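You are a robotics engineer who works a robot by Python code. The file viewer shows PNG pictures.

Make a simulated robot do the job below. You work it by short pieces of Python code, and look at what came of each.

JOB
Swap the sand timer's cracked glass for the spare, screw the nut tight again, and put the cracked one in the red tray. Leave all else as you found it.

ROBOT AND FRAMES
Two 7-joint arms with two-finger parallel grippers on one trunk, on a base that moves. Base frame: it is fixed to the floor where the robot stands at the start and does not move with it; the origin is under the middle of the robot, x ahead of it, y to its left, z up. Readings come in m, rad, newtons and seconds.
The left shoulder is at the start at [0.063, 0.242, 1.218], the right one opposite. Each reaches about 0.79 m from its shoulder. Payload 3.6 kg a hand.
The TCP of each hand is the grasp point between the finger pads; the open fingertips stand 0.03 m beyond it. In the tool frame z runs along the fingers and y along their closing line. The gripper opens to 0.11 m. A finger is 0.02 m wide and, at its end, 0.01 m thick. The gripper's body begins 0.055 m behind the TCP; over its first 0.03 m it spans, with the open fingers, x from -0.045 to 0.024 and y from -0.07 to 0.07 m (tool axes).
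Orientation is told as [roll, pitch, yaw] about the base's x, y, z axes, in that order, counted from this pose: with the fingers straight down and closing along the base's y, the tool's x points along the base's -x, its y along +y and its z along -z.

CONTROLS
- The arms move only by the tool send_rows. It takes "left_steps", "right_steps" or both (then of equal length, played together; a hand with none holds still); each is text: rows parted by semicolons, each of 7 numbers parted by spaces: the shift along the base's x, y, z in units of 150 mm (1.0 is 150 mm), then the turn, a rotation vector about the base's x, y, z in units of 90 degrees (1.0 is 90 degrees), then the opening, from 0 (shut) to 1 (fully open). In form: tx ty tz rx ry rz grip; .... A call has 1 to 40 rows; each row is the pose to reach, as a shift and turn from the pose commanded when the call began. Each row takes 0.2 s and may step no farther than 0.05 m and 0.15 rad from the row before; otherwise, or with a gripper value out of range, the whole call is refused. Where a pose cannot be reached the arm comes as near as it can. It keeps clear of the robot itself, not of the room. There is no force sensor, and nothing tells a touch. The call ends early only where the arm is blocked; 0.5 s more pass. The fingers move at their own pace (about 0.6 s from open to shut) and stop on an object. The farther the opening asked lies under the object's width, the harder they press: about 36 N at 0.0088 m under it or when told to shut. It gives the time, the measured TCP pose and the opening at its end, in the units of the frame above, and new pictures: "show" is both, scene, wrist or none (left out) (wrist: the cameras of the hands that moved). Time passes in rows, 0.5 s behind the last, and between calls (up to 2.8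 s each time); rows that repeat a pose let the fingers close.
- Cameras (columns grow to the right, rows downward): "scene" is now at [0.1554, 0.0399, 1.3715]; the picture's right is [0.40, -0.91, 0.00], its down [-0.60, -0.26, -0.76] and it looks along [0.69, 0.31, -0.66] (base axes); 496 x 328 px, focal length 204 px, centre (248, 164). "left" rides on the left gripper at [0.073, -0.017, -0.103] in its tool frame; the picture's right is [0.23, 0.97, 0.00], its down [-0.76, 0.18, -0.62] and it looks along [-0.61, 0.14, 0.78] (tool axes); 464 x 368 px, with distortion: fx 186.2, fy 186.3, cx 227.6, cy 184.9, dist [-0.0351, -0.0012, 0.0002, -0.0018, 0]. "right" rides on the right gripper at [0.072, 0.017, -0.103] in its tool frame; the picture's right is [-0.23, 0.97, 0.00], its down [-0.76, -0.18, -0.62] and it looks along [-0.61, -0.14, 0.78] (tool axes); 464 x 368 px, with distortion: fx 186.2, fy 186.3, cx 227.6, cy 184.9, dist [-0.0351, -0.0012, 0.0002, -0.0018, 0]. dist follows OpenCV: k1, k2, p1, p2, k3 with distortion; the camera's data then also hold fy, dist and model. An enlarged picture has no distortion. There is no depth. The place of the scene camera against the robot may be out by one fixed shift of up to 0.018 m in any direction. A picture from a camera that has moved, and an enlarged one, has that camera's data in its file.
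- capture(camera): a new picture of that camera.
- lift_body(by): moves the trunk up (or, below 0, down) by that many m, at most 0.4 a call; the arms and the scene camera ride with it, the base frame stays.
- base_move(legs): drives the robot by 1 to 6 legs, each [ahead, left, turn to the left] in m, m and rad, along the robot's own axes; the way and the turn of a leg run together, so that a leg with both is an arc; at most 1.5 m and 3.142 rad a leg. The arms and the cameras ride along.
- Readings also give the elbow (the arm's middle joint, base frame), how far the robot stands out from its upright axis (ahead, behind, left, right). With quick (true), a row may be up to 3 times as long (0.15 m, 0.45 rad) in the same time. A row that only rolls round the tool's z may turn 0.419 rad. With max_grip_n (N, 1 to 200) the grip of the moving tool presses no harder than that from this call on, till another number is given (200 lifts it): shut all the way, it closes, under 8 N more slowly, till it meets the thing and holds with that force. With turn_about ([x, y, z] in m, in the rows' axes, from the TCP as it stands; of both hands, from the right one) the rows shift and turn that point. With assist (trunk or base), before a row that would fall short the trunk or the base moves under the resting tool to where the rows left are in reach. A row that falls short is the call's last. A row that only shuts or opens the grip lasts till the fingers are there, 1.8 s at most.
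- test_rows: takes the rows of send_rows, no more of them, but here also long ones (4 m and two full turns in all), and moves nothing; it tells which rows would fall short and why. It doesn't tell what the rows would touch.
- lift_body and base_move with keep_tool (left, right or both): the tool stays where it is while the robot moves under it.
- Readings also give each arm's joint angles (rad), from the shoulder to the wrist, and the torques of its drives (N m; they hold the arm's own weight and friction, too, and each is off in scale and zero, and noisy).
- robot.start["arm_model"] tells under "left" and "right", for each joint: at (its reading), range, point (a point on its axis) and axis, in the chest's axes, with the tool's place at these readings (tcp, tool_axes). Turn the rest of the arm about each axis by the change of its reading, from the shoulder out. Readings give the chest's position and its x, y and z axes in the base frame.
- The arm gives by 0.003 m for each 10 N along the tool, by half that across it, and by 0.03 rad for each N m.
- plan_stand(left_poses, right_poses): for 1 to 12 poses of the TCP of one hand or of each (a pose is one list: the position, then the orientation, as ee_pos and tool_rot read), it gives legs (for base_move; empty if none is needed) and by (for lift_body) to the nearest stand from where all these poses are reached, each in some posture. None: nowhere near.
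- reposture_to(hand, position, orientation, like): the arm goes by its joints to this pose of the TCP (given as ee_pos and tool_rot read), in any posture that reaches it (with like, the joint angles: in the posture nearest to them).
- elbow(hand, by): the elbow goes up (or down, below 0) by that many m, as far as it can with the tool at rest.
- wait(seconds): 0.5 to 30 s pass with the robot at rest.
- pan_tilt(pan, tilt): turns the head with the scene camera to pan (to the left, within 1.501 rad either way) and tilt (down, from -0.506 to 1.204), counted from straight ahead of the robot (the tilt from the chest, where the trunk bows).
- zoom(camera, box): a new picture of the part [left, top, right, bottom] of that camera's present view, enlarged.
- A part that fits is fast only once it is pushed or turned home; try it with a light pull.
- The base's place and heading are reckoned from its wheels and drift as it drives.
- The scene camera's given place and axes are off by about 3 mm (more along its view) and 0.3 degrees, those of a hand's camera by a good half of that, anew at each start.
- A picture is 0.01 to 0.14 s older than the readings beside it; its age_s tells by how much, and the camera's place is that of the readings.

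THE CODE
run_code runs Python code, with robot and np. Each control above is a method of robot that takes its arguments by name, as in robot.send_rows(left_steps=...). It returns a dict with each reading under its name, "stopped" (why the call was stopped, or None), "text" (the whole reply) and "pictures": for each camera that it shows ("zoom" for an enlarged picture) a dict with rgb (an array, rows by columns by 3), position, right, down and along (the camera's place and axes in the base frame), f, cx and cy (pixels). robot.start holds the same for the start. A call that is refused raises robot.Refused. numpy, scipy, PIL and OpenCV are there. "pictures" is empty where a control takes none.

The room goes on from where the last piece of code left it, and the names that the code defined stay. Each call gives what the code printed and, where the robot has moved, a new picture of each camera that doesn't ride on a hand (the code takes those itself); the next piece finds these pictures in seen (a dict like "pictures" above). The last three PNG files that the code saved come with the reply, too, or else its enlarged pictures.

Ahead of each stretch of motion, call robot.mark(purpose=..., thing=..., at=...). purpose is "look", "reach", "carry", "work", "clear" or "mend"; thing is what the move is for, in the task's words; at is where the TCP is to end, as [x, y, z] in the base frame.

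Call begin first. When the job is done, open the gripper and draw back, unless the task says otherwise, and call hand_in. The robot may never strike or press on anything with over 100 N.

Request:
begin()

```text
The code runs in /workdir/runs/start0.
time: 0.0
left_ee_pos: [0.3231, 0.372, 1.1387]
left_tool_rot: [0.0, 0.001, 0.001]
left_width: 0.11
left_joint angles: [1.297, 1.445, -0.733, 2.251, 2.838, -2.534, 1.847]
left_joint torques: [5.65, 3.81, 8.12, -0.93, 0.07, 0.11, -0.06]
left_elbow: [0.1247, 0.5459, 1.2164]
right_ee_pos: [0.2835, 0.0327, 1.0815]
right_tool_rot: [0.0, 0.001, -0.001]
right_width: 0.1101
right_joint angles: [1.927, 0.101, -1.566, 2.075, -1.908, 1.791, -1.733]
right_joint torques: [12.62, 1.52, 6.9, -0.96, -0.02, -0.04, 0.1]
right_elbow: [0.3658, -0.2419, 1.2921]
trunk travel left (down, up): [-0.334, 0.429]
robot x, y, heading: [0.0019, -0.0003, 0.0]
stands out: [0.438, 0.27, 0.619, 0.307]
chest position: [0.0424, -0.0008, 1.2196]
chest axes: [[0.9929, 0.0, -0.1194], [0.0, 1.0, -0.0002], [0.1194, 0.0002, 0.9929]]
head pan, tilt: [0.415, 0.714]
at 0 s; pictures: scene
```

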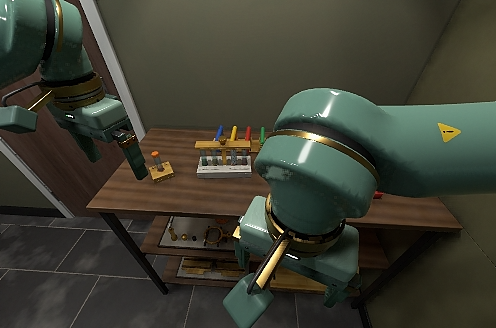

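```python
from PIL import Image
import os
print(robot.start.keys())
print(robot.start['arm_model'])
z=robot.zoom(camera='scene',box=[130,100,290,210])
print({k:v for k,v in z['pictures']['zoom'].items() if k!='rgb'})
Image.fromarray(z['pictures']['zoom']['rgb']).save('z.png')
for c in ['left','right']:
    r=robot.capture(camera=c)
    Image.fromarray(r['pictures'][c]['rgb']).resize((928,736),Image.LANCZOS).save(c+'.png')
    print({k:v for k,v in r['pictures'][c].items() if k!='rgb'})
```

```text
dict_keys(['stopped', 'text', 'time', 'left_ee_pos', 'left_tool_rot', 'left_width', 'left_joint angles', 'left_joint torques', 'left_elbow', 'right_ee_pos', 'right_tool_rot', 'right_width', 'right_joint angles', 'right_joint torques', 'right_elbow', 'trunk travel left (down, up)', 'robot x, y, heading', 'stands out', 'chest position', 'chest axes', 'head pan, tilt', 'pictures', 'arm_model'])
{'left': {'at': [1.29626, 1.44566, -0.73234, 2.252, 2.83738, -2.53474, 1.84726], 'range': [[-1.15192, 2.96706], [-0.40143, 2.56563], [-2.56563, 2.56563], [0.03491, 2.51327], [-2.86234, 2.86234], [-2.86234, 2.86234], [-3.00197, 3.00197]], 'point': [[0.0195, 0.1734, 0.0003], [0.0195, 0.2415, 0.0003], [0.0307, 0.3343, -0.0029], [0.0814, 0.5486, 0.0054], [0.1527, 0.506, 0.0549], [0.2657, 0.3709, 0.1406], [0.2723, 0.3709, 0.086]], 'axis': [[0.0, -1.0, -0.0002], [0.2707, -0.0002, 0.9627], [-0.1201, -0.9922, 0.0336], [0.5293, -0.0926, -0.8434], [-0.5768, 0.6897, -0.4377], [-0.8871, 0.2353, 0.397], [-0.1195, -0.0002, 0.9928]], 'slides': [False, False, False, False, False, False, False], 'tcp': [0.2884, 0.3709, -0.0481], 'tool_axes': [[-0.9928, -0.0011, -0.1195], [-0.0012, 1.0, 0.0], [0.1195, 0.0002, -0.9928]]}, 'right': {'at': [1.92649, 0.10053, -1.56469, 2.07502, -1.90782, 1.79018, -1.73329], 'range':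 [[-1.15192, 2.96706], [-0.40143, 2.56563], [-2.56563, 2.56563], [0.03491, 2.51327], [-2.86234, 2.86234], [-2.86234, 2.86234], [-3.00197, 3.00197]], 'point': [[0.0195, -0.1739, 0.0002], [0.0195, -0.242, 0.0002], [0.1068, -0.2514, 0.0326], [0.3131, -0.2443, 0.1096], [0.3041, -0.1481, 0.1068], [0.2316, 0.032, 0.081], [0.2382, 0.032, 0.0264]], 'axis': [[0.0, -1.0, -0.0002], [0.3486, 0.0002, -0.9373], [0.9326, -0.1004, 0.3468], [-0.3491, -0.0062, 0.9371], [-0.3701, 0.9196, -0.1318], [-0.7886, 0.1407, -0.5985], [0.1194, 0.0003, -0.9929]], 'slides': [False, False, False, False, False, False, False], 'tcp': [0.2543, 0.0321, -0.1076], 'tool_axes': [[-0.9929, 0.0004, -0.1194], [0.0004, 1.0, 0.0004], [0.1194, 0.0003, -0.9929]]}}
{'position': array([0.1554, 0.0399, 1.3715]), 'right': array([ 0.4043, -0.9146,  0.    ]), 'down': array([-0.5991, -0.2648, -0.7556]), 'along': array([ 0.6911,  0.3055, -0.655 ]), 'f': 607.0, 'cx': 361.3, 'cy': 190.8, 'age_s': 0.044}
{'position': array([0.253 , 0.3549, 1.2409]), 'right': array([-0.23  ,  0.9732, -0.001 ]), 'down': array([0.761 , 0.1804, 0.6233]), 'along': array([ 0.6067,  0.1426, -0.7821]), 'f': 186.2, 'cx': 227.6, 'cy': 184.9, 'fy': 186.3, 'dist': array([-0.0351, -0.0012,  0.0002, -0.0018,  0.    ]), 'model': 'radial', 'age_s': 0.042}
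{'position': array([0.2115, 0.0483, 1.1857]), 'right': array([ 2.268e-01,  9.739e-01, -2.000e-04]), 'down': array([ 0.7618, -0.1773,  0.6231]), 'along': array([ 0.6069, -0.1415, -0.7821]), 'f': 186.2, 'cx': 227.6, 'cy': 184.9, 'fy': 186.3, 'dist': array([-0.0351, -0.0012,  0.0002, -0.0018,  0.    ]), 'model': 'radial', 'age_s': 0.02}
at 0 s; pictures: z.png, left.png, right.png
```

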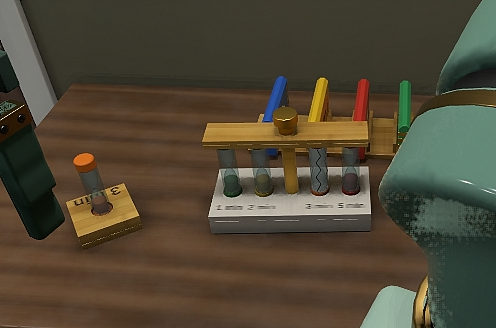

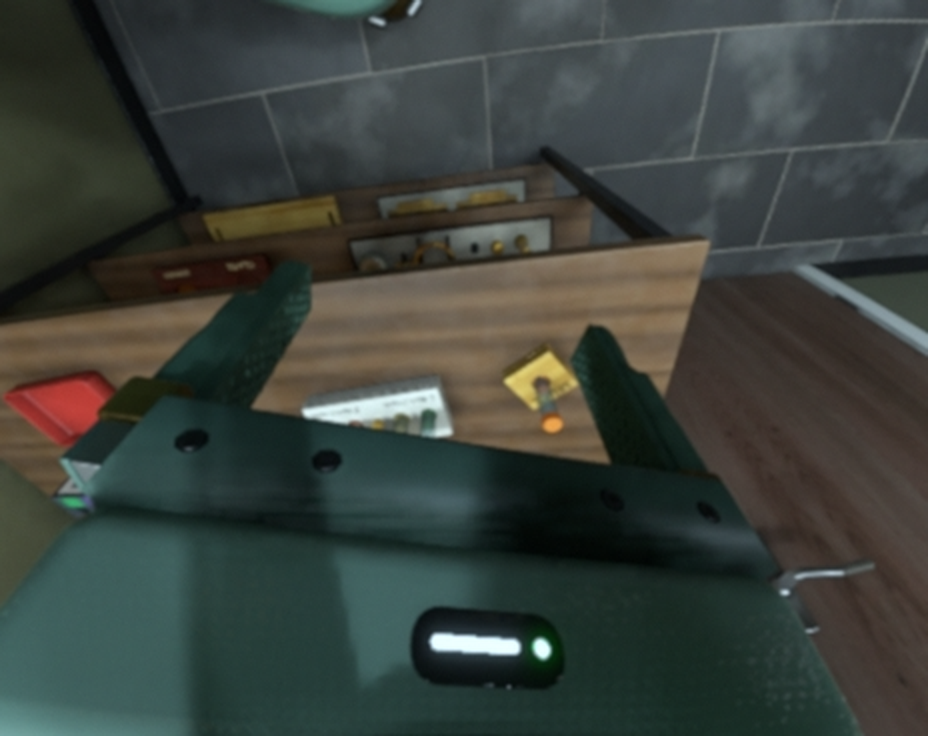

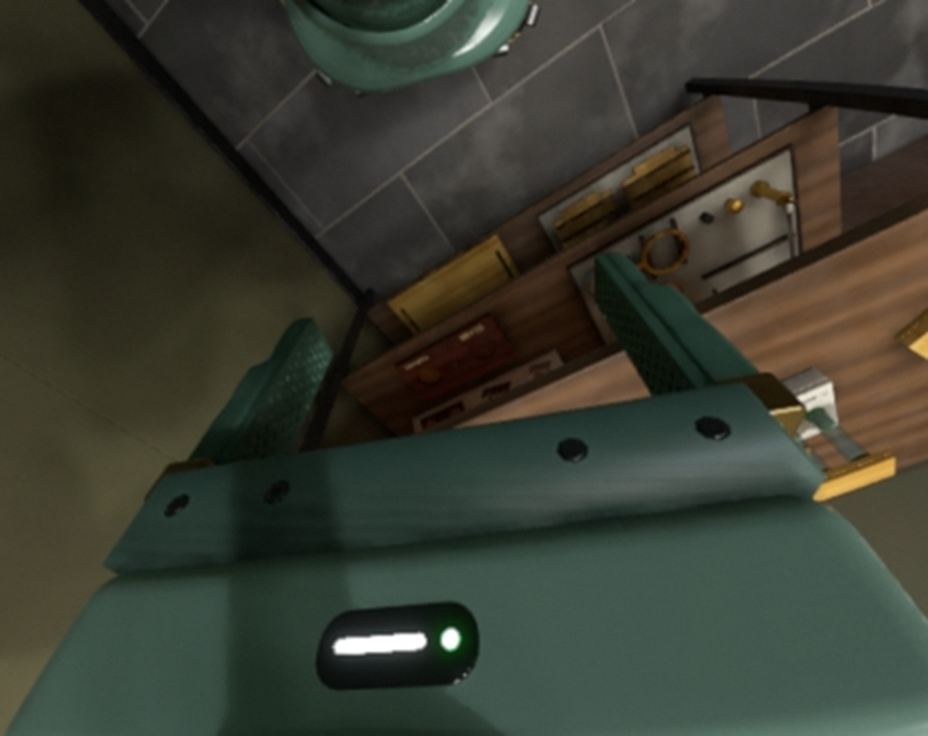

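```python
def zoom(cam,box,name,scale=2):
    z=robot.zoom(camera=cam,box=list(box))['pictures']['zoom']
    im=Image.fromarray(z['rgb'])
    im.resize((int(im.width*scale),int(im.height*scale)),Image.LANCZOS).save(name)
    return z
z1=zoom('scene',[185,120,267,182],'z1.png')
z2=zoom('scene',[130,138,202,190],'z2.png')
z3=zoom('scene',[330,130,496,260],'z3.png')
for z in (z1,z2,z3): print({k:v for k,v in z.items() if k!='rgb'},z['rgb'].shape)
```

```text
{'position': array([0.1554, 0.0399, 1.3715]), 'right': array([ 0.4043, -0.9146,  0.    ]), 'down': array([-0.5991, -0.2648, -0.7556]), 'along': array([ 0.6911,  0.3055, -0.655 ]), 'f': 1076.9, 'cx': 364.4, 'cy': 232.8, 'age_s': 0.044} (328, 496, 3)
{'position': array([0.1554, 0.0399, 1.3715]), 'right': array([ 0.4043, -0.9146,  0.    ]), 'down': array([-0.5991, -0.2648, -0.7556]), 'along': array([ 0.6911,  0.3055, -0.655 ]), 'f': 1284.0, 'cx': 765.2, 'cy': 164.0, 'age_s': 0.044} (328, 496, 3)
{'position': array([0.1554, 0.0399, 1.3715]), 'right': array([ 0.4043, -0.9146,  0.    ]), 'down': array([-0.5991, -0.2648, -0.7556]), 'along': array([ 0.6911,  0.3055, -0.655 ]), 'f': 513.6, 'cx': -129.7, 'cy': 85.8, 'age_s': 0.044} (328, 496, 3)
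at 0 s; pictures: z1.png, z2.png, z3.png
```

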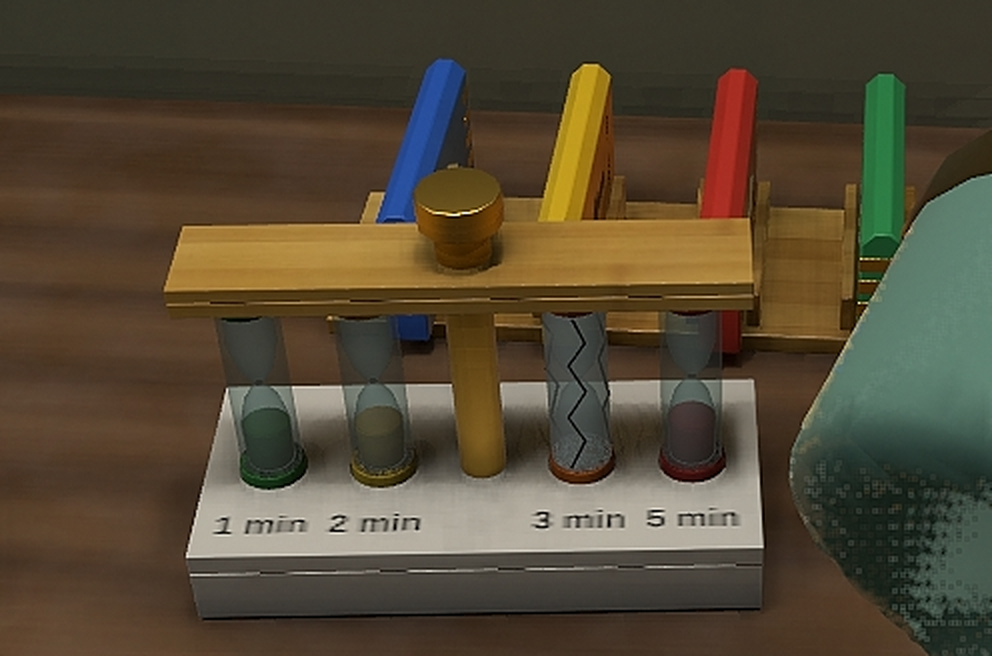

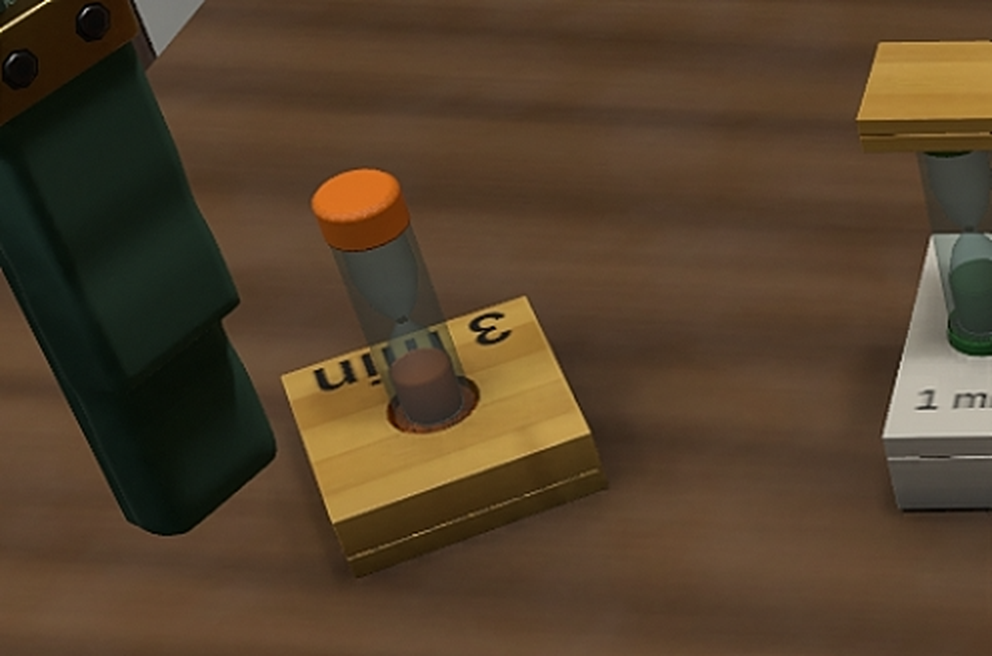

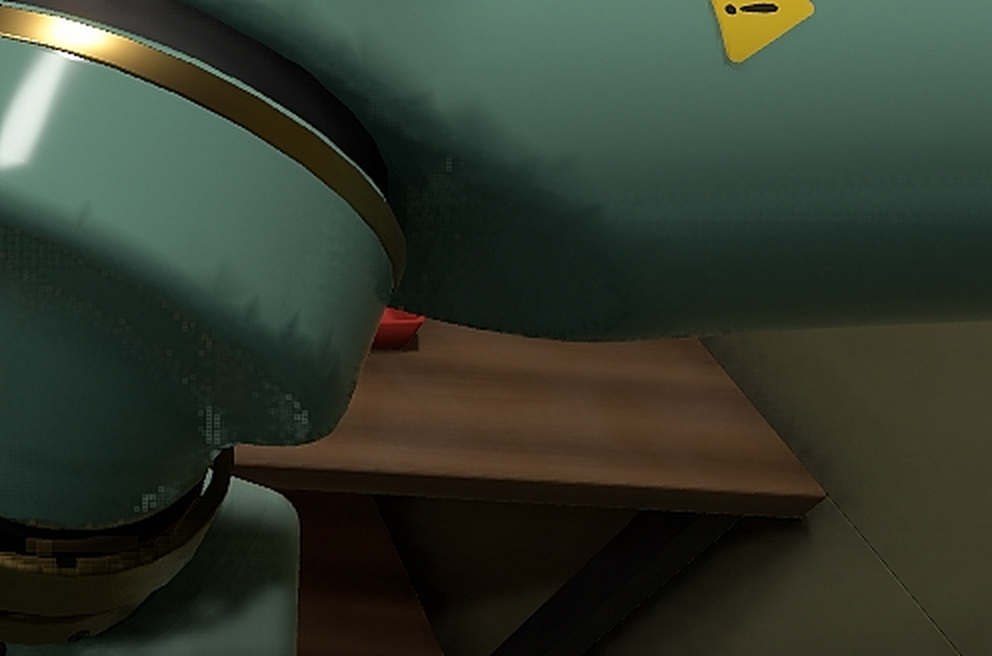

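```python
l1=zoom('left',[140,160,310,240],'l1.png')
r1=zoom('right',[370,140,464,260],'r1.png')
l2=zoom('left',[0,150,110,270],'l2.png')
for z in (l1,r1,l2): print({k:v for k,v in z.items() if k!='rgb'},z['rgb'].shape)
```

```text
{'position': array([0.253 , 0.3549, 1.2409]), 'right': array([-0.23  ,  0.9732, -0.001 ]), 'down': array([0.761 , 0.1804, 0.6233]), 'along': array([ 0.6067,  0.1426, -0.7821]), 'f': 502.8, 'cx': 238.5, 'cy': 145.5, 'age_s': 0.042} (374, 464, 3)
{'position': array([0.2115, 0.0483, 1.1857]), 'right': array([ 2.268e-01,  9.739e-01, -2.000e-04]), 'down': array([ 0.7618, -0.1773,  0.6231]), 'along': array([ 0.6069, -0.1415, -0.7821]), 'f': 531.8, 'cx': -338.3, 'cy': 139.4, 'age_s': 0.02} (374, 464, 3)
{'position': array([0.253 , 0.3549, 1.2409]), 'right': array([-0.23  ,  0.9732, -0.001 ]), 'down': array([0.761 , 0.1804, 0.6233]), 'along': array([ 0.6067,  0.1426, -0.7821]), 'f': 542.4, 'cx': 760.0, 'cy': 108.1, 'age_s': 0.042} (374, 464, 3)
at 0 s; pictures: l1.png, r1.png, l2.png
```

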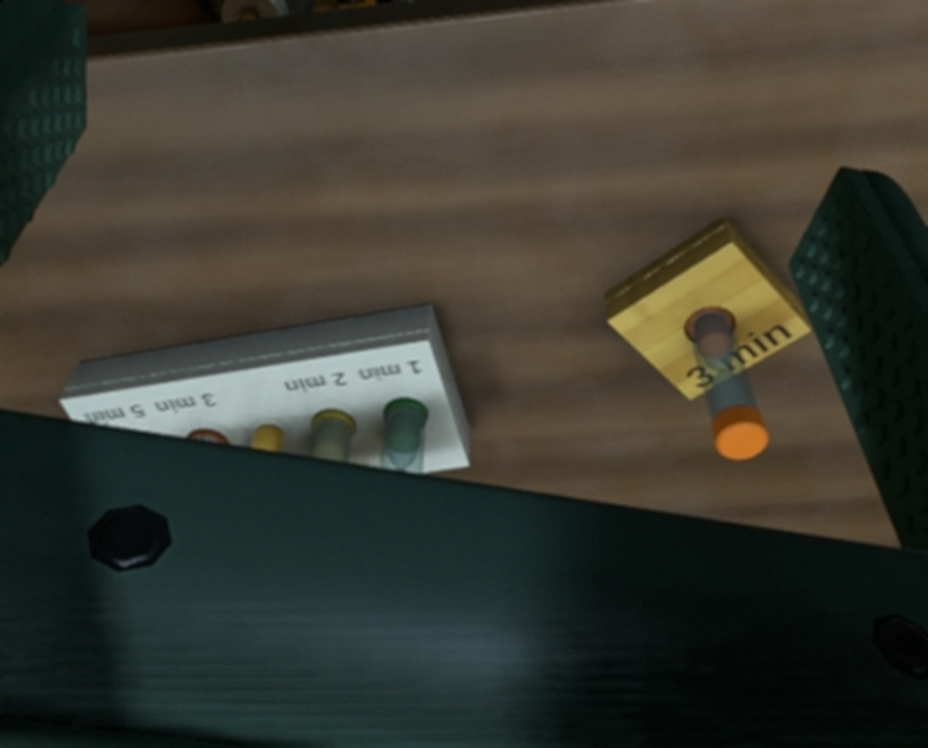

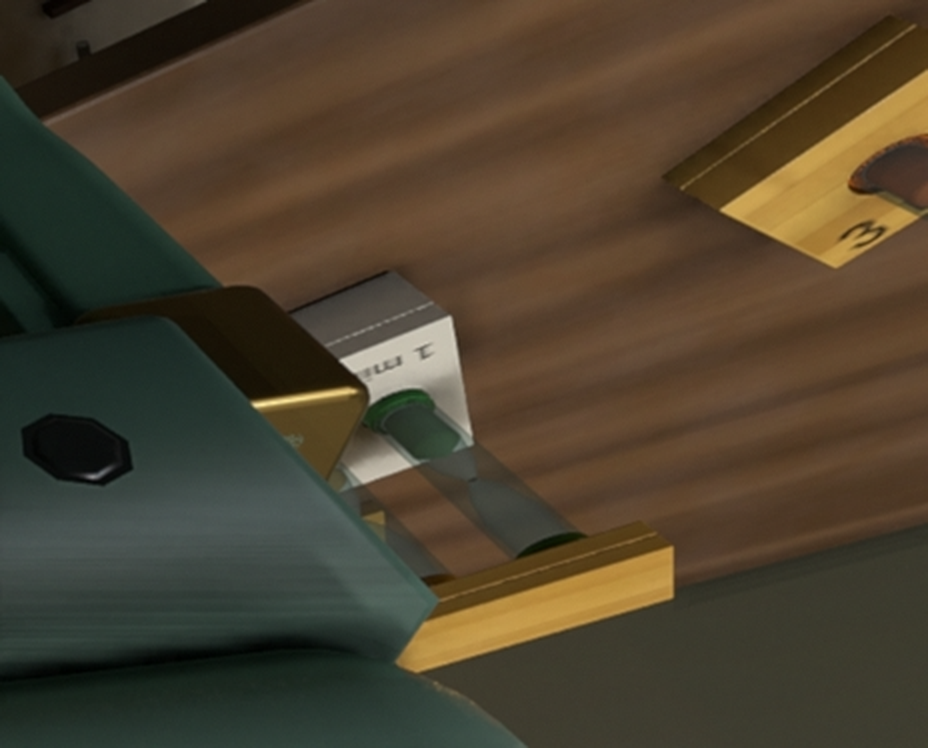

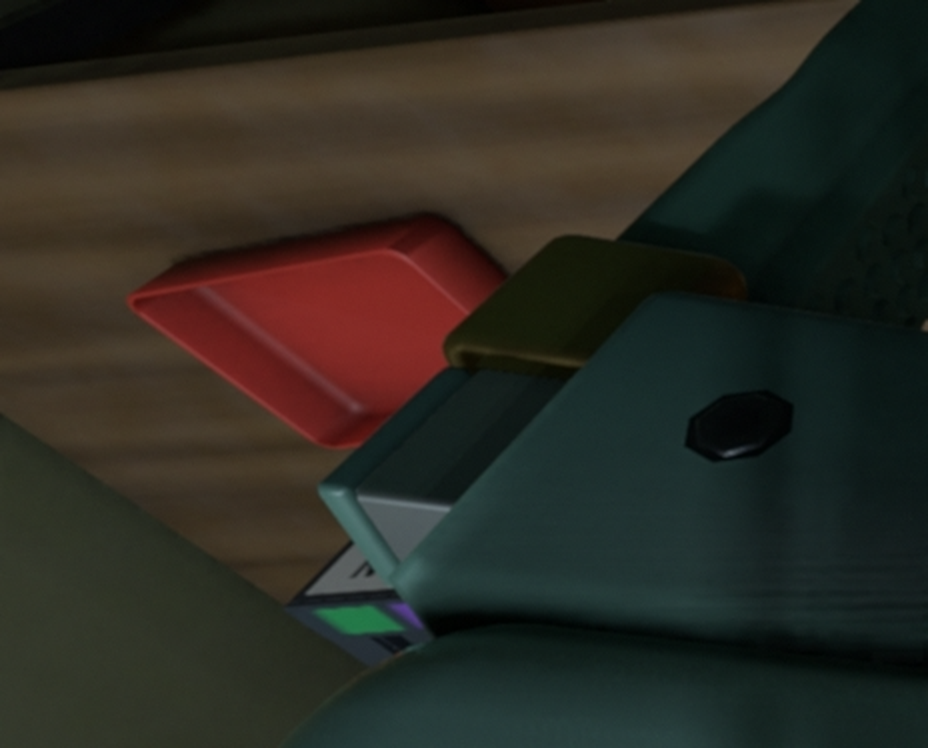

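```python
np.set_printoptions(precision=4,suppress=True,linewidth=150)
def ray(p,u,v,s=2):
    d=p['along']+p['right']*((u/s-p['cx'])/p['f'])+p['down']*((v/s-p['cy'])/p['f'])
    return np.array(p['position']),d/np.linalg.norm(d)
def tri(*rays):
    A=np.zeros((3,3));b=np.zeros(3)
    for o,d in rays:
        M=np.eye(3)-np.outer(d,d);A+=M;b+=M@o
    x=np.linalg.solve(A,b)
    return x,[round(float(np.linalg.norm(np.cross(x-o,d))),4) for o,d in rays]
def onz(r,z):
    o,d=r; return o+d*(z-o[2])/d[2]
def proj(p,X,s=2):
    v=np.array(X)-p['position'];zz=v@p['along']
    return np.array([(v@p['right']/zz*p['f']+p['cx'])*s,(v@p['down']/zz*p['f']+p['cy'])*s])
print('base top FL',tri(ray(z1,186,558),ray(l1,431,340),ray(r1,452,316)))
print('base top FL hands',tri(ray(l1,431,340),ray(r1,452,316)))
print('base bot FL',tri(ray(z1,197,618),ray(l1,432,305),ray(r1,390,271)))
print('base bot FL hands',tri(ray(l1,432,305),ray(r1,390,271)))
print('base top BL',tri(ray(z1,228,386),ray(l1,469,465),ray(r1,473,444)))
print('base top FR',tri(ray(z1,764,547),ray(l1,60,401)))
print('bar top FL',tri(ray(z1,164,291),ray(r1,673,546)))
print('bar top BL',tri(ray(z1,183,226),ray(r1,673,598)))
print('spare top',tri(ray(z2,357,195),ray(l1,741,440)))
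print('block top c1',tri(ray(z2,526,296),ray(l1,692,400),ray(r1,836,267)))
print('block top c2',tri(ray(z2,591,434),ray(l1,608,320),ray(r1,720,209)))
print('block top c3',tri(ray(z2,335,523),ray(l1,731,243)))
print('block top c4',tri(ray(z2,281,376),ray(l1,811,329)))
print('block bot c2',tri(ray(z2,607,488),ray(l1,606,294),ray(r1,664,179)))
```

```text
base top FL (array([0.5595, 0.4067, 0.8837]), [0.0069, 0.0036, 0.005])
base top FL hands (array([0.5664, 0.4066, 0.8787]), [0.0014, 0.0014])
base bot FL (array([0.56  , 0.4067, 0.8558]), [0.0081, 0.0045, 0.0058])
base bot FL hands (array([0.5683, 0.4065, 0.8495]), [0.0019, 0.0019])
base top BL (array([0.6391, 0.4434, 0.8851]), [0.0068, 0.0033, 0.0052])
base top FR (array([0.6322, 0.2375, 0.8926]), [0.0028, 0.0028])
bar top FL (array([0.6001, 0.431 , 0.9589]), [0.0051, 0.0051])
bar top BL (array([0.632 , 0.4452, 0.9602]), [0.0053, 0.0053])
spare top (array([0.5056, 0.5185, 0.9734]), [0.0021, 0.0021])
block top c1 (array([0.5742, 0.5446, 0.8764]), [0.0075, 0.0044, 0.0049])
block top c2 (array([0.5334, 0.4869, 0.8769]), [0.0075, 0.0042, 0.005])
block top c3 (array([0.4639, 0.514 , 0.8987]), [0.0042, 0.0042])
block top c4 (array([0.4976, 0.5638, 0.9033]), [0.0033, 0.0033])
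block bot c2 (array([0.5344, 0.4883, 0.8554]), [0.0078, 0.0043, 0.0049])
at 0 s; pictures: none, as the robot has not moved
```

```python
from scipy.optimize import least_squares
obs={
'baseTFL':[(z1,186,558,1),(l1,431,340,0),(r1,452,316,0)],
'baseBFL':[(z1,197,618,1),(l1,432,305,0),(r1,390,271,0)],
'baseTBL':[(z1,228,386,1),(l1,469,465,0),(r1,473,444,0)],
'baseTFR':[(z1,764,547,1),(l1,60,401,0)],
'baseBFR':[(z1,761,609,1),(l1,80,360,0)],
'barTFL':[(z1,164,291,1),(r1,673,546,0)],
'barTBL':[(z1,183,226,1),(r1,673,598,0)],
'spare':[(z2,357,195,1),(l1,741,440,0)],
'c1':[(z2,526,296,1),(l1,692,400,0),(r1,836,267,0)],
'c2':[(z2,591,434,1),(l1,608,320,0),(r1,720,209,0)],
'c3':[(z2,335,523,1),(l1,731,243,0)],
'c4':[(z2,281,376,1),(l1,811,329,0)],
'c2b':[(z2,607,488,1),(l1,606,294,0),(r1,664,179,0)],
}
def solve(off):
    out={};res=[]
    for k,L in obs.items():
        rs=[]
        for p,u,v,s in L:
            o,d=ray(p,u,v); rs.append((o+off*s,d))
        x,_=tri(*rs); out[k]=x
        for o,d in rs: res+=list(np.cross(x-o,d))
    return out,np.array(res)
s=least_squares(lambda o:np.r_[solve(o)[1],0.03*o],np.zeros(3))
print(s.x,np.abs(s.fun).max())
for k,v in solve(s.x)[0].items():print(k,v)
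```

```text
[ 0.0118 -0.0054 -0.005 ] 0.0019811783094236812
baseTFL [0.5667 0.4066 0.8787]
baseBFL [0.5673 0.4066 0.8505]
baseTBL [0.6476 0.4441 0.8796]
baseTFR [0.6468 0.2337 0.882 ]
baseBFR [0.6467 0.2344 0.8525]
barTFL [0.595  0.418  0.9651]
barTBL [0.6265 0.4323 0.966 ]
spare [0.5321 0.5348 0.9486]
c1 [0.5819 0.5463 0.8709]
c2 [0.5403 0.4877 0.8718]
c3 [0.484  0.5265 0.8739]
c4 [0.5231 0.5834 0.874 ]
c2b [0.5413 0.4891 0.8501]
at 0 s; pictures: none, as the robot has not moved
```

```python
OFF=s.x.copy()
def fix(p):
    q=dict(p);q['position']=np.array(p['position'])+OFF;return q
S0=fix(robot.start['pictures']['scene'])
for n,(u,v) in dict(FL=(86,207),FR=(461,229),BL=(152,129),BRish=(400,140)).items():
    print(n,onz(ray(S0,u,v,1),0.85))
for n,(u,v) in dict(a=(128,300),b=(398,251),c=(330,448)).items():
    print('tray',n,onz(ray(l2,u,v),0.88))
print('tray bot',onz(ray(l2,432,213),0.85),onz(ray(l2,178,264),0.85),onz(ray(fix(z3),418,347),0.85))
Z1=fix(z1)
for n,(u,v) in dict(g1=(273,468),g2=(383,467),post=(483,466),g3=(582,464),g4=(692,462),TFL=(186,558),TFR=(764,547),TBR=(755,379),TBL=(228,386)).items():
    print(n,onz(ray(Z1,u,v),0.88))
for n,(u,v) in dict(FL=(164,291),FR=(754,283),BR=(752,218),BL=(183,226),nutbase=(463,255)).items():
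    print('bar',n,onz(ray(Z1,u,v),0.966))
for zz in (0.98,0.99,1.0): print('nut top',onz(ray(Z1,458,190),zz))
for n,(u,v) in dict(blue=(445,65),green=(885,78)).items():
    for zz in (0.9,0.95): print(n,onz(ray(Z1,u,v),zz))
print('rack',onz(ray(Z1,328,334),0.85),onz(ray(Z1,850,352),0.85))
print(robot.start['text'])
```

```text
FL [0.3212 0.6541 0.85  ]
FR [ 0.699  -0.3895  0.85  ]
BL [0.7608 0.8039 0.85  ]
BRish [ 1.1378 -0.2813  0.85  ]
tray a [ 0.7262 -0.1831  0.88  ]
tray b [ 0.6651 -0.0521  0.88  ]
tray c [ 0.8221 -0.1389  0.88  ]
tray bot [ 0.67   -0.0615  0.85  ] [ 0.7328 -0.1917  0.85  ] [ 0.7307 -0.1913  0.85  ]
g1 [0.6159 0.4045 0.88  ]
g2 [0.6317 0.3701 0.88  ]
post [0.6461 0.3388 0.88  ]
g3 [0.6608 0.3081 0.88  ]
g4 [0.6771 0.2738 0.88  ]
TFL [0.566  0.4058 0.88  ]
TFR [0.6477 0.2342 0.88  ]
TBR [0.7281 0.2721 0.88  ]
TBL [0.6476 0.4441 0.88  ]
bar FL [0.5946 0.4168 0.966 ]
bar FR [0.6732 0.2495 0.966 ]
bar BR [0.706  0.2644 0.966 ]
bar BL [0.6269 0.432  0.966 ]
bar nutbase [0.6495 0.3407 0.966 ]
nut top [0.6635 0.349  0.98  ]
nut top [0.6507 0.3409 0.99  ]
nut top [0.6378 0.3328 1.    ]
blue [0.8466 0.4654 0.9   ]
blue [0.7738 0.4192 0.95  ]
green [0.9116 0.2923 0.9   ]
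green [0.8318 0.2647 0.95  ]
rack [0.7207 0.4518 0.85  ] [0.7931 0.2595 0.85  ]
time: 0.0
left_ee_pos: [0.3231, 0.372, 1.1387]
left_tool_rot: [0.0, 0.001, 0.001]
left_width: 0.11
left_joint angles: [1.297, 1.445, -0.733, 2.251, 2.838, -2.534, 1.847]
left_joint torques: [5.65, 3.81, 8.12, -0.93, 0.07, 0.11, -0.06]
left_elbow: [0.1247, 0.5459, 1.2164]
right_ee_pos: [0.2835, 0.0327, 1.0815]
right_tool_rot: [0.0, 0.001, -0.001]
right_width: 0.1101
right_joint angles: [1.927, 0.101, -1.566, 2.075, -1.908, 1.791, -1.733]
right_joint torques: [12.62, 1.52, 6.9, -0.96, -0.02, -0.04, 0.1]
right_elbow: [0.3658, -0.2419, 1.2921]
trunk travel left (down, up): [-0.334, 0.429]
robot x, y, heading: [0.0019, -0.0003, 0.0]
stands out: [0.438, 0.27, 0.619, 0.307]
chest position: [0.0424, -0.0008, 1.2196]
chest axes: [[0.9929, 0.0, -0.1194], [0.0, 1.0, -0.0002], [0.1194, 0.0002, 0.9929]]
head pan, tilt: [0.415, 0.714]
at 0 s; pictures: none, as the robot has not moved
```

```python
from scipy.spatial.transform import Rotation as Rot
import cv2
R0=np.diag([-1.,1,-1])
def rpy2R(r): return Rot.from_euler('xyz',r).as_matrix()@R0
def R2rpy(R): return Rot.from_matrix(R@R0.T).as_euler('xyz')
def Rz(a): return Rot.from_rotvec([0,0,a]).as_matrix()
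def Rx(a): return Rot.from_rotvec([a,0,0]).as_matrix()
def Ry(a): return Rot.from_rotvec([0,a,0]).as_matrix()
AM=robot.start['arm_model']
def fk(hand,q,st,allpts=False):
    m=AM[hand];R=np.eye(3);t=np.zeros(3);pts=[]
    for i in range(7):
        a=np.array(m['axis'][i]);a/=np.linalg.norm(a);p=np.array(m['point'][i])
        pts.append(R@p+t)
        Ri=Rot.from_rotvec(a*(q[i]-m['at'][i])).as_matrix()
        t=t+R@(p-Ri@p);R=R@Ri
    C=np.array(st['chest axes']).T;c=np.array(st['chest position'])
    P=C@(R@np.array(m['tcp'])+t)+c;RR=C@R@np.array(m['tool_axes']).T
    if allpts: return P,RR,[C@x+c for x in pts]
    return P,RR
st=robot.start
for h in ('left','right'):
    P,RR=fk(h,st[h+'_joint angles'],st);print(P,R2rpy(RR))
TH=0.44
def Rhold(tilt,th=TH):  # fingers point along the timer towards its left, camera on top
    return Rz(th)@Rx(tilt)@Rz(-np.pi/2)@R0
print(Rhold(1.0))
post=np.array([0.647,0.339,0]);tl=np.array([-np.sin(TH),np.cos(TH),0]);tn=np.array([np.cos(TH),np.sin(TH),0])
Lp=[list(post+[0,0,1.0])+[0,0,TH],list(post+[0,0,1.08])+[0,0,TH],[0.532,0.535,0.96,0,0,TH]]
Rp=[list(post-0.1*tl+[0,0,0.88])+list(R2rpy(Rhold(0.95))),list(post-0.034*tl+[0,0,0.96])+[0,0,TH],[0.745,-0.095,0.92,0,0,TH]]
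r=robot.plan_stand(left_poses=[[float(x) for x in p] for p in Lp],right_poses=[[float(x) for x in p] for p in Rp]);print(r['text'])
b1=zoom('right',[120,0,300,70],'b1.png')
b2=zoom('left',[100,0,260,50],'b2.png')
```

```text
[0.3231 0.3699 1.1374] [-0.0016  0.0005  0.0013]
[0.2823 0.0308 1.0822] [-0.0017 -0.0004 -0.0019]
[[-0.2301  0.9048 -0.3584]
 [ 0.4888  0.4259  0.7613]
 [ 0.8415  0.     -0.5403]]
legs: [[0.225, 0.225, 0.0], [0.0, 0.0, 0.262]]
by: 0.0
at 0 s; pictures: scene, b1.png, b2.png
```

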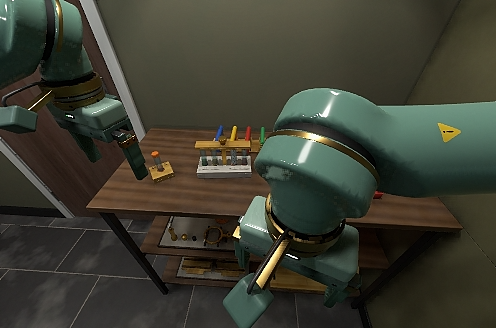

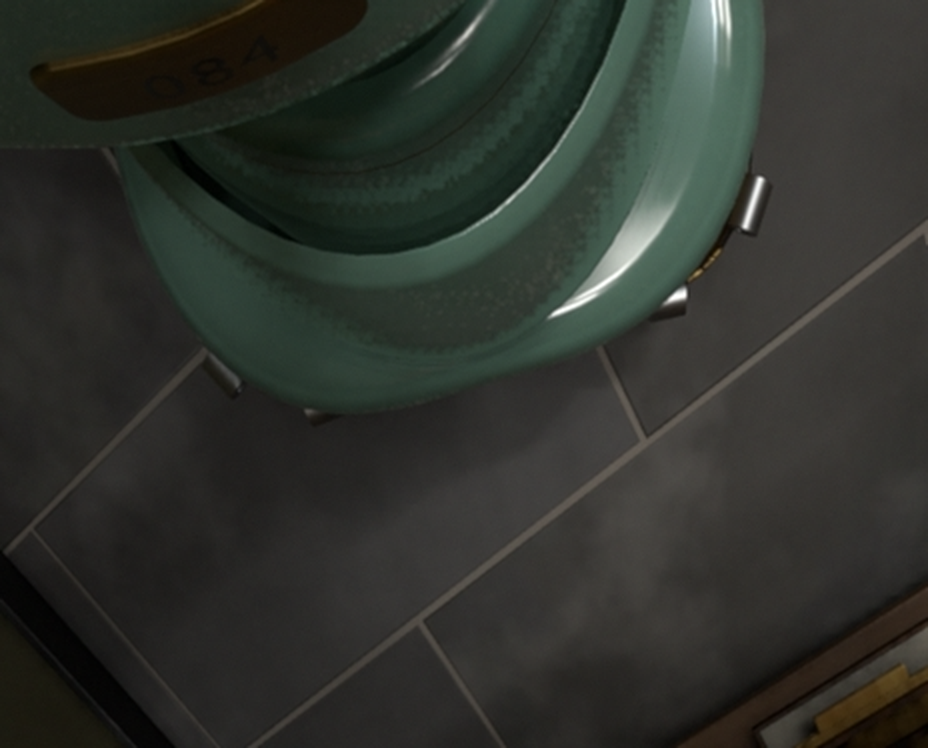

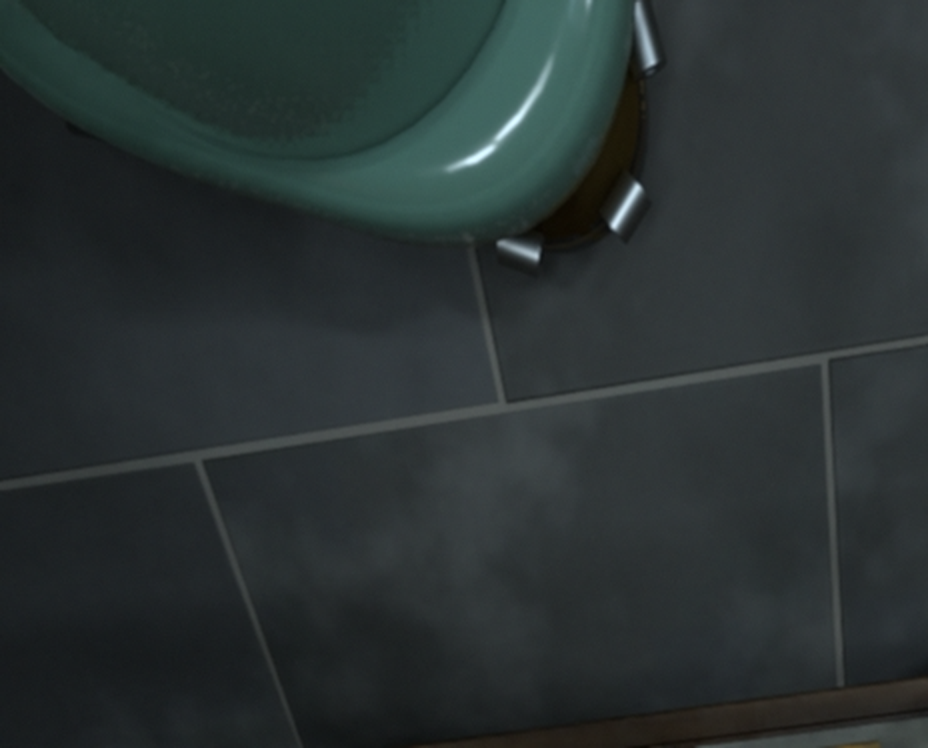

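```python
print(tri(ray(b1,672,303),ray(b2,520,253)))
print(tri(ray(b1,752,203),ray(b2,627,208)))
for zz in (0.1,0.2,0.3): print(zz,onz(ray(b1,480,383),zz),onz(ray(b1,340,412),zz),onz(ray(b1,620,335),zz),onz(ray(b2,440,240),zz))
n0=np.array([np.cos(.347),np.sin(.347),0]);t0=np.array([-np.sin(.347),np.cos(.347),0])
print('leg foot',onz(ray(S0,166,292,1),0)@n0, onz(ray(S0,355,305,1),0)@n0)
print('edge',onz(ray(S0,86,207,1),0.85)@n0)
```

```text
(array([0.1861, 0.1609, 0.1273]), [0.0029, 0.0029])
(array([0.1394, 0.2372, 0.1121]), [0.004, 0.004])
0.1 [ 0.1975 -0.0186  0.1   ] [ 0.1881 -0.1536  0.1   ] [0.1935 0.1148 0.1   ] [0.1947 0.0926 0.1   ]
0.2 [ 0.1988 -0.0124  0.2   ] [ 0.1903 -0.135   0.2   ] [0.1951 0.1087 0.2   ] [0.1998 0.1156 0.2   ]
0.3 [ 0.2001 -0.0062  0.3   ] [ 0.1924 -0.1164  0.3   ] [0.1968 0.1026 0.3   ] [0.2049 0.1386 0.3   ]
leg foot 0.550079958367102 0.5605521100456772
edge 0.5245487277908035
at 0 s; pictures: none, as the robot has not moved
```

```python
def ik(hand,P,R,st,q0,wq=0.02,elb=None):
    m=AM[hand];lo,hi=np.array(m['range']).T
    def f(q):
        p,r,pts=fk(hand,q,st,True)
        e=list((p-P)*10)+list(Rot.from_matrix(r@R.T).as_rotvec()*2)+list(wq*(q-q0))
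        if elb is not None: e.append((pts[3][2]-elb)*0.5)
        return np.array(e)
    s=least_squares(f,np.clip(q0,lo+1e-3,hi-1e-3),bounds=(lo,hi))
    p,r,pts=fk(hand,s.x,st,True)
    return s.x,np.linalg.norm(p-P),np.linalg.norm(Rot.from_matrix(r@R.T).as_rotvec()),pts[3]
def virt(c,h):
    C=np.array(st['chest axes']).T
    return {'chest axes':(Rz(h)@C).T,'chest position':Rz(h)@np.array([0.0405,0,1.2196])+np.array([c[0],c[1],0])}
v=virt([0.212,0.123],0.40)
qL=np.array(st['left_joint angles']);qR=np.array(st['right_joint angles'])
for name,P,yaw in [('nut',post+[0,0,1.0],TH),('nutup',post+[0,0,1.08],TH),('spare',np.array([0.532,0.535,0.96]),TH),('seat',post-0.034*tl+[0,0,0.96],TH)]:
    for e in (1.05,1.15,1.25):
        print('L',name,*ik('left',P,Rz(yaw)@R0,v,qL,0.002,e))
for name,P,R in [('hold',post-0.1*tl+[0,0,0.88],Rhold(0.95)),('g3',post-0.034*tl+[0,0,0.96],Rz(TH+np.pi/2)@R0),('tray',np.array([0.745,-0.095,0.92]),Rz(TH)@R0)]:
    for e in (1.05,1.15,1.25):
        print('R',name,*ik('right',P,R,v,qR,0.002,e))
```

```text
L nut [ 1.1425  0.0918 -0.8929  1.519   2.2039 -2.8623  2.3974] 4.610373871412717e-05 0.00030580914643255324 [0.4255 0.482  1.0703]
L nut [ 1.4478  0.2419 -1.3296  1.5189  2.0728 -2.1556  2.0177] 3.7151718377947136e-07 3.791671989475641e-07 [0.4331 0.53   1.1499]
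L nut [ 1.819   0.2381 -1.8333  1.519   2.1905 -1.6093  1.7681] 5.250885971014422e-07 3.5667115695686325e-07 [0.439  0.5314 1.2498]
L nutup [ 1.3991  0.1381 -0.9927  1.5087  2.5033 -2.8623  2.5294] 0.0002153442917705236 0.0013944976080797098 [0.4456 0.5044 1.1431]
L nutup [ 1.4248  0.1528 -1.0297  1.5074  2.445  -2.7594  2.446 ] 4.22581224619325e-07 2.854707596508637e-06 [0.4453 0.5086 1.1501]
L nutup [ 1.7925  0.2594 -1.5426  1.5075  2.3268 -1.9978  1.9531] 3.822579175981145e-07 2.3165544696267997e-07 [0.436  0.5362 1.2499]
L spare [ 0.8688  0.7025 -0.6773  1.8809  2.1135 -2.604   1.897 ] 2.1016026352213665e-07 7.393113694937214e-07 [0.2721 0.6144 1.05  ]
L spare [ 1.3355  0.912  -1.3316  1.8811  1.9849 -1.9429  1.6128] 3.77857052859598e-07 1.189258510697331e-06 [0.2703 0.6589 1.1499]
L spare [ 1.8977  0.8659 -2.0624  1.8813  2.0138 -1.4388  1.4298] 5.51816317766101e-07 1.9697265416328408e-06 [0.2895 0.6579 1.2497]
L seat [ 1.0649 -0.0188 -0.8863  1.4002  1.8658 -2.66    2.156 ] 5.901057493607893e-07 1.598043376310081e-06 [0.4267 0.4452 1.0501]
L seat [ 1.4633  0.1477 -1.4729  1.4004  1.9717 -1.9448  1.9119] 4.633033293961513e-07 3.17515041139474e-07 [0.4478 0.5036 1.1499]
L seat [ 1.8316  0.0868 -1.9953  1.4005  2.1976 -1.4143  1.6848] 6.84315745404512e-07 3.7114605636424203e-07 [0.46   0.4907 1.2498]
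R hold [ 0.9844  0.6163 -1.2106  1.4331 -1.5066  1.0599 -1.5309] 1.104049316534121e-07 1.6259321217797357e-06 [ 0.6186 -0.1394  1.05  ]
R hold [ 1.4848  0.5987 -2.0151  1.4333 -0.5674  0.6728 -1.8702] 6.86354578318457e-07 5.04011600290147e-06 [ 0.6648 -0.1155  1.1497]
R hold [ 1.7691  0.377  -2.5656  1.4337  0.3613  0.7053 -2.5278] 7.144072352681788e-05 0.00028621153183816327 [ 0.6739 -0.053   1.2164]
R g3 [ 2.2667 -0.156  -2.5656  1.8112 -1.5988  0.4759 -3.002 ] 0.027947073885929288 0.3252061473712958 [0.5847 0.0876 1.3637]
R g3 [ 2.2675 -0.1561 -2.5656  1.8118 -1.5982  0.4757 -3.002 ] 0.027926407897531206 0.32523936851593443 [0.5846 0.0876 1.3639]
R g3 [ 2.2684 -0.1563 -2.5656  1.8124 -1.5977  0.4755 -3.002 ] 0.027907623759164567 0.325272779524484 [0.5845 0.0876 1.3641]
R tray [ 1.6626  1.3168 -1.8919  1.8961 -2.1238  1.4751 -3.002 ] 0.0006752248942662751 0.005834452523023175 [ 0.5729 -0.3074  1.2054]
R tray [ 1.7022  1.3131 -1.9377  1.8933 -2.1082  1.4623 -3.002 ] 0.00025938869788995057 0.002252830652638672 [ 0.5738 -0.3067  1.2083]
R tray [ 2.1285  1.2174 -2.4712  1.8916 -1.9251  1.2524 -2.9201] 3.6874068052768727e-07 2.553174948934974e-06 [ 0.5862 -0.2925  1.2499]
at 0 s; pictures: none, as the robot has not moved
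```

```python
robot.mark(purpose='reach',thing='sand timer',at=[0.647,0.339,1.08])
r=robot.base_move(legs=[[0.228,0.079,0.40]]);print(r['text'])
r=robot.pan_tilt(pan=0.0,tilt=0.80);print(r['text'])
st=r
```

```text
time: 3.3
left_ee_pos: [0.3617, 0.5919, 1.1364]
left_tool_rot: [0.001, 0.0, 0.403]
left_width: 0.11
left_joint angles: [1.295, 1.447, -0.731, 2.251, 2.836, -2.532, 1.845]
left_joint torques: [5.64, 3.97, 8.07, -0.78, 0.01, 0.13, -0.08]
left_elbow: [0.1119, 0.6787, 1.2158]
right_ee_pos: [0.4565, 0.2643, 1.0825]
right_tool_rot: [0.001, 0.0, 0.402]
right_width: 0.1101
right_joint angles: [1.925, 0.099, -1.566, 2.073, -1.908, 1.791, -1.735]
right_joint torques: [12.38, 1.77, 6.86, -0.86, -0.1, -0.1, 0.14]
right_elbow: [0.6436, 0.0407, 1.2953]
trunk travel left (down, up): [-0.334, 0.429]
robot x, y, heading: [0.2069, 0.12, 0.404]
stands out: [0.437, 0.285, 0.619, 0.308]
chest position: [0.2481, 0.1404, 1.2205]
chest axes: [[0.9138, 0.3883, -0.1189], [-0.3911, 0.9204, 0.0], [0.1094, 0.0465, 0.9929]]
head pan, tilt: [0.415, 0.714]
time: 4.6
left_ee_pos: [0.3621, 0.5921, 1.1361]
left_tool_rot: [0.001, 0.0, 0.403]
left_width: 0.11
left_joint angles: [1.295, 1.447, -0.731, 2.251, 2.836, -2.532, 1.845]
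left_joint torques: [5.77, 4.06, 8.1, -0.9, 0.08, 0.1, -0.07]
left_elbow: [0.1119, 0.6787, 1.2158]
right_ee_pos: [0.4568, 0.2644, 1.0823]
right_tool_rot: [0.001, 0.0, 0.402]
right_width: 0.1101
right_joint angles: [1.925, 0.099, -1.566, 2.073, -1.908, 1.789, -1.733]
right_joint torques: [12.54, 1.43, 6.87, -0.93, -0.03, -0.05, 0.07]
right_elbow: [0.6436, 0.0407, 1.2953]
trunk travel left (down, up): [-0.334, 0.429]
robot x, y, heading: [0.2067, 0.1199, 0.404]
stands out: [0.438, 0.285, 0.619, 0.307]
chest position: [0.2483, 0.1406, 1.2205]
chest axes: [[0.9139, 0.3881, -0.1193], [-0.3909, 0.9204, -0.0002], [0.1098, 0.0468, 0.9929]]
head pan, tilt: [0.0, 0.798]
at 5 s; pictures: scene
```

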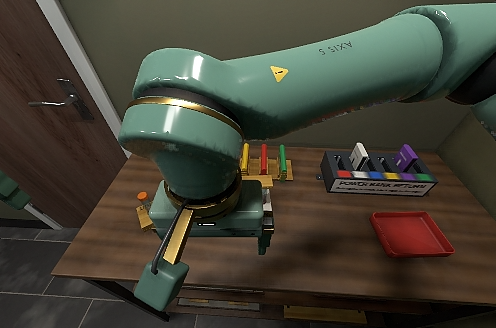

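```python
def cap(c,name=None,scale=2):
    p=robot.capture(camera=c)['pictures'][c]
    im=Image.fromarray(p['rgb']);im.resize((im.width*scale,im.height*scale),Image.LANCZOS).save(name or c+'.png')
    return p
cl=cap('left');cr=cap('right')
t1=zoom('scene',[310,130,470,270],'t1.png')
```

```text
at 5 s; pictures: left.png, right.png, t1.png
```

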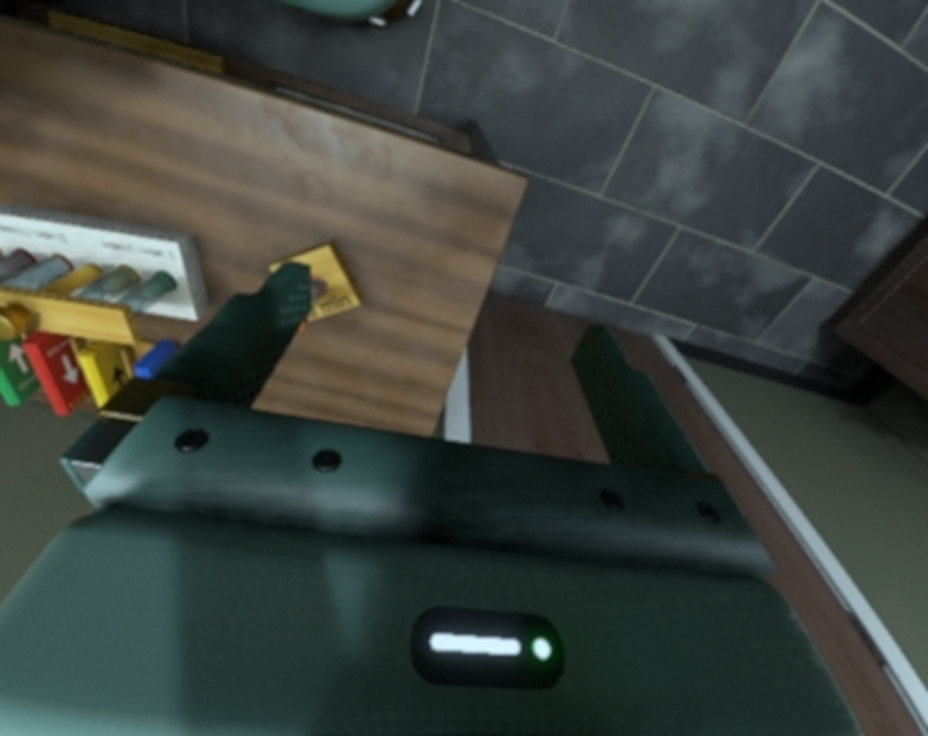

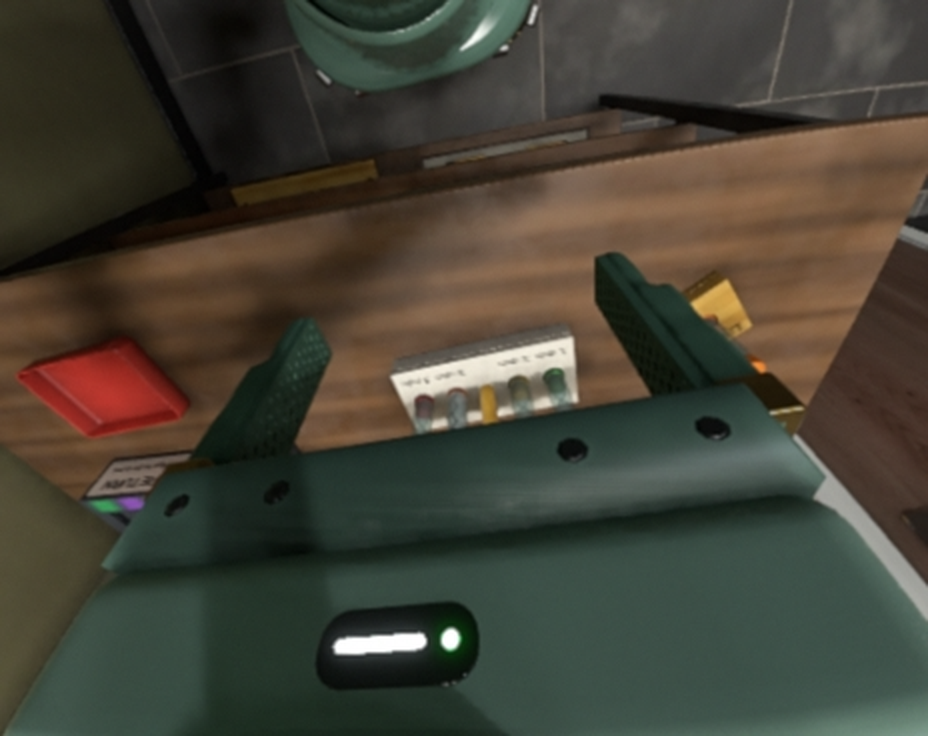

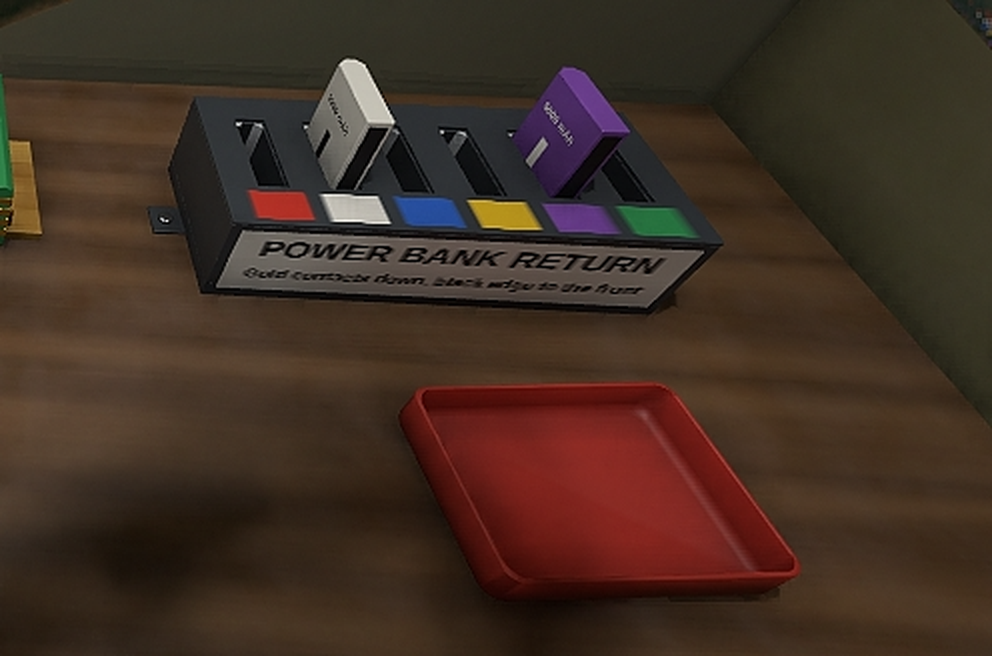

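```python
r2=zoom('right',[190,150,300,230],'r2.png')
l3=zoom('left',[0,95,110,185],'l3.png')
l4=zoom('left',[120,110,200,175],'l4.png')
```

```text
at 5 s; pictures: r2.png, l3.png, l4.png
```

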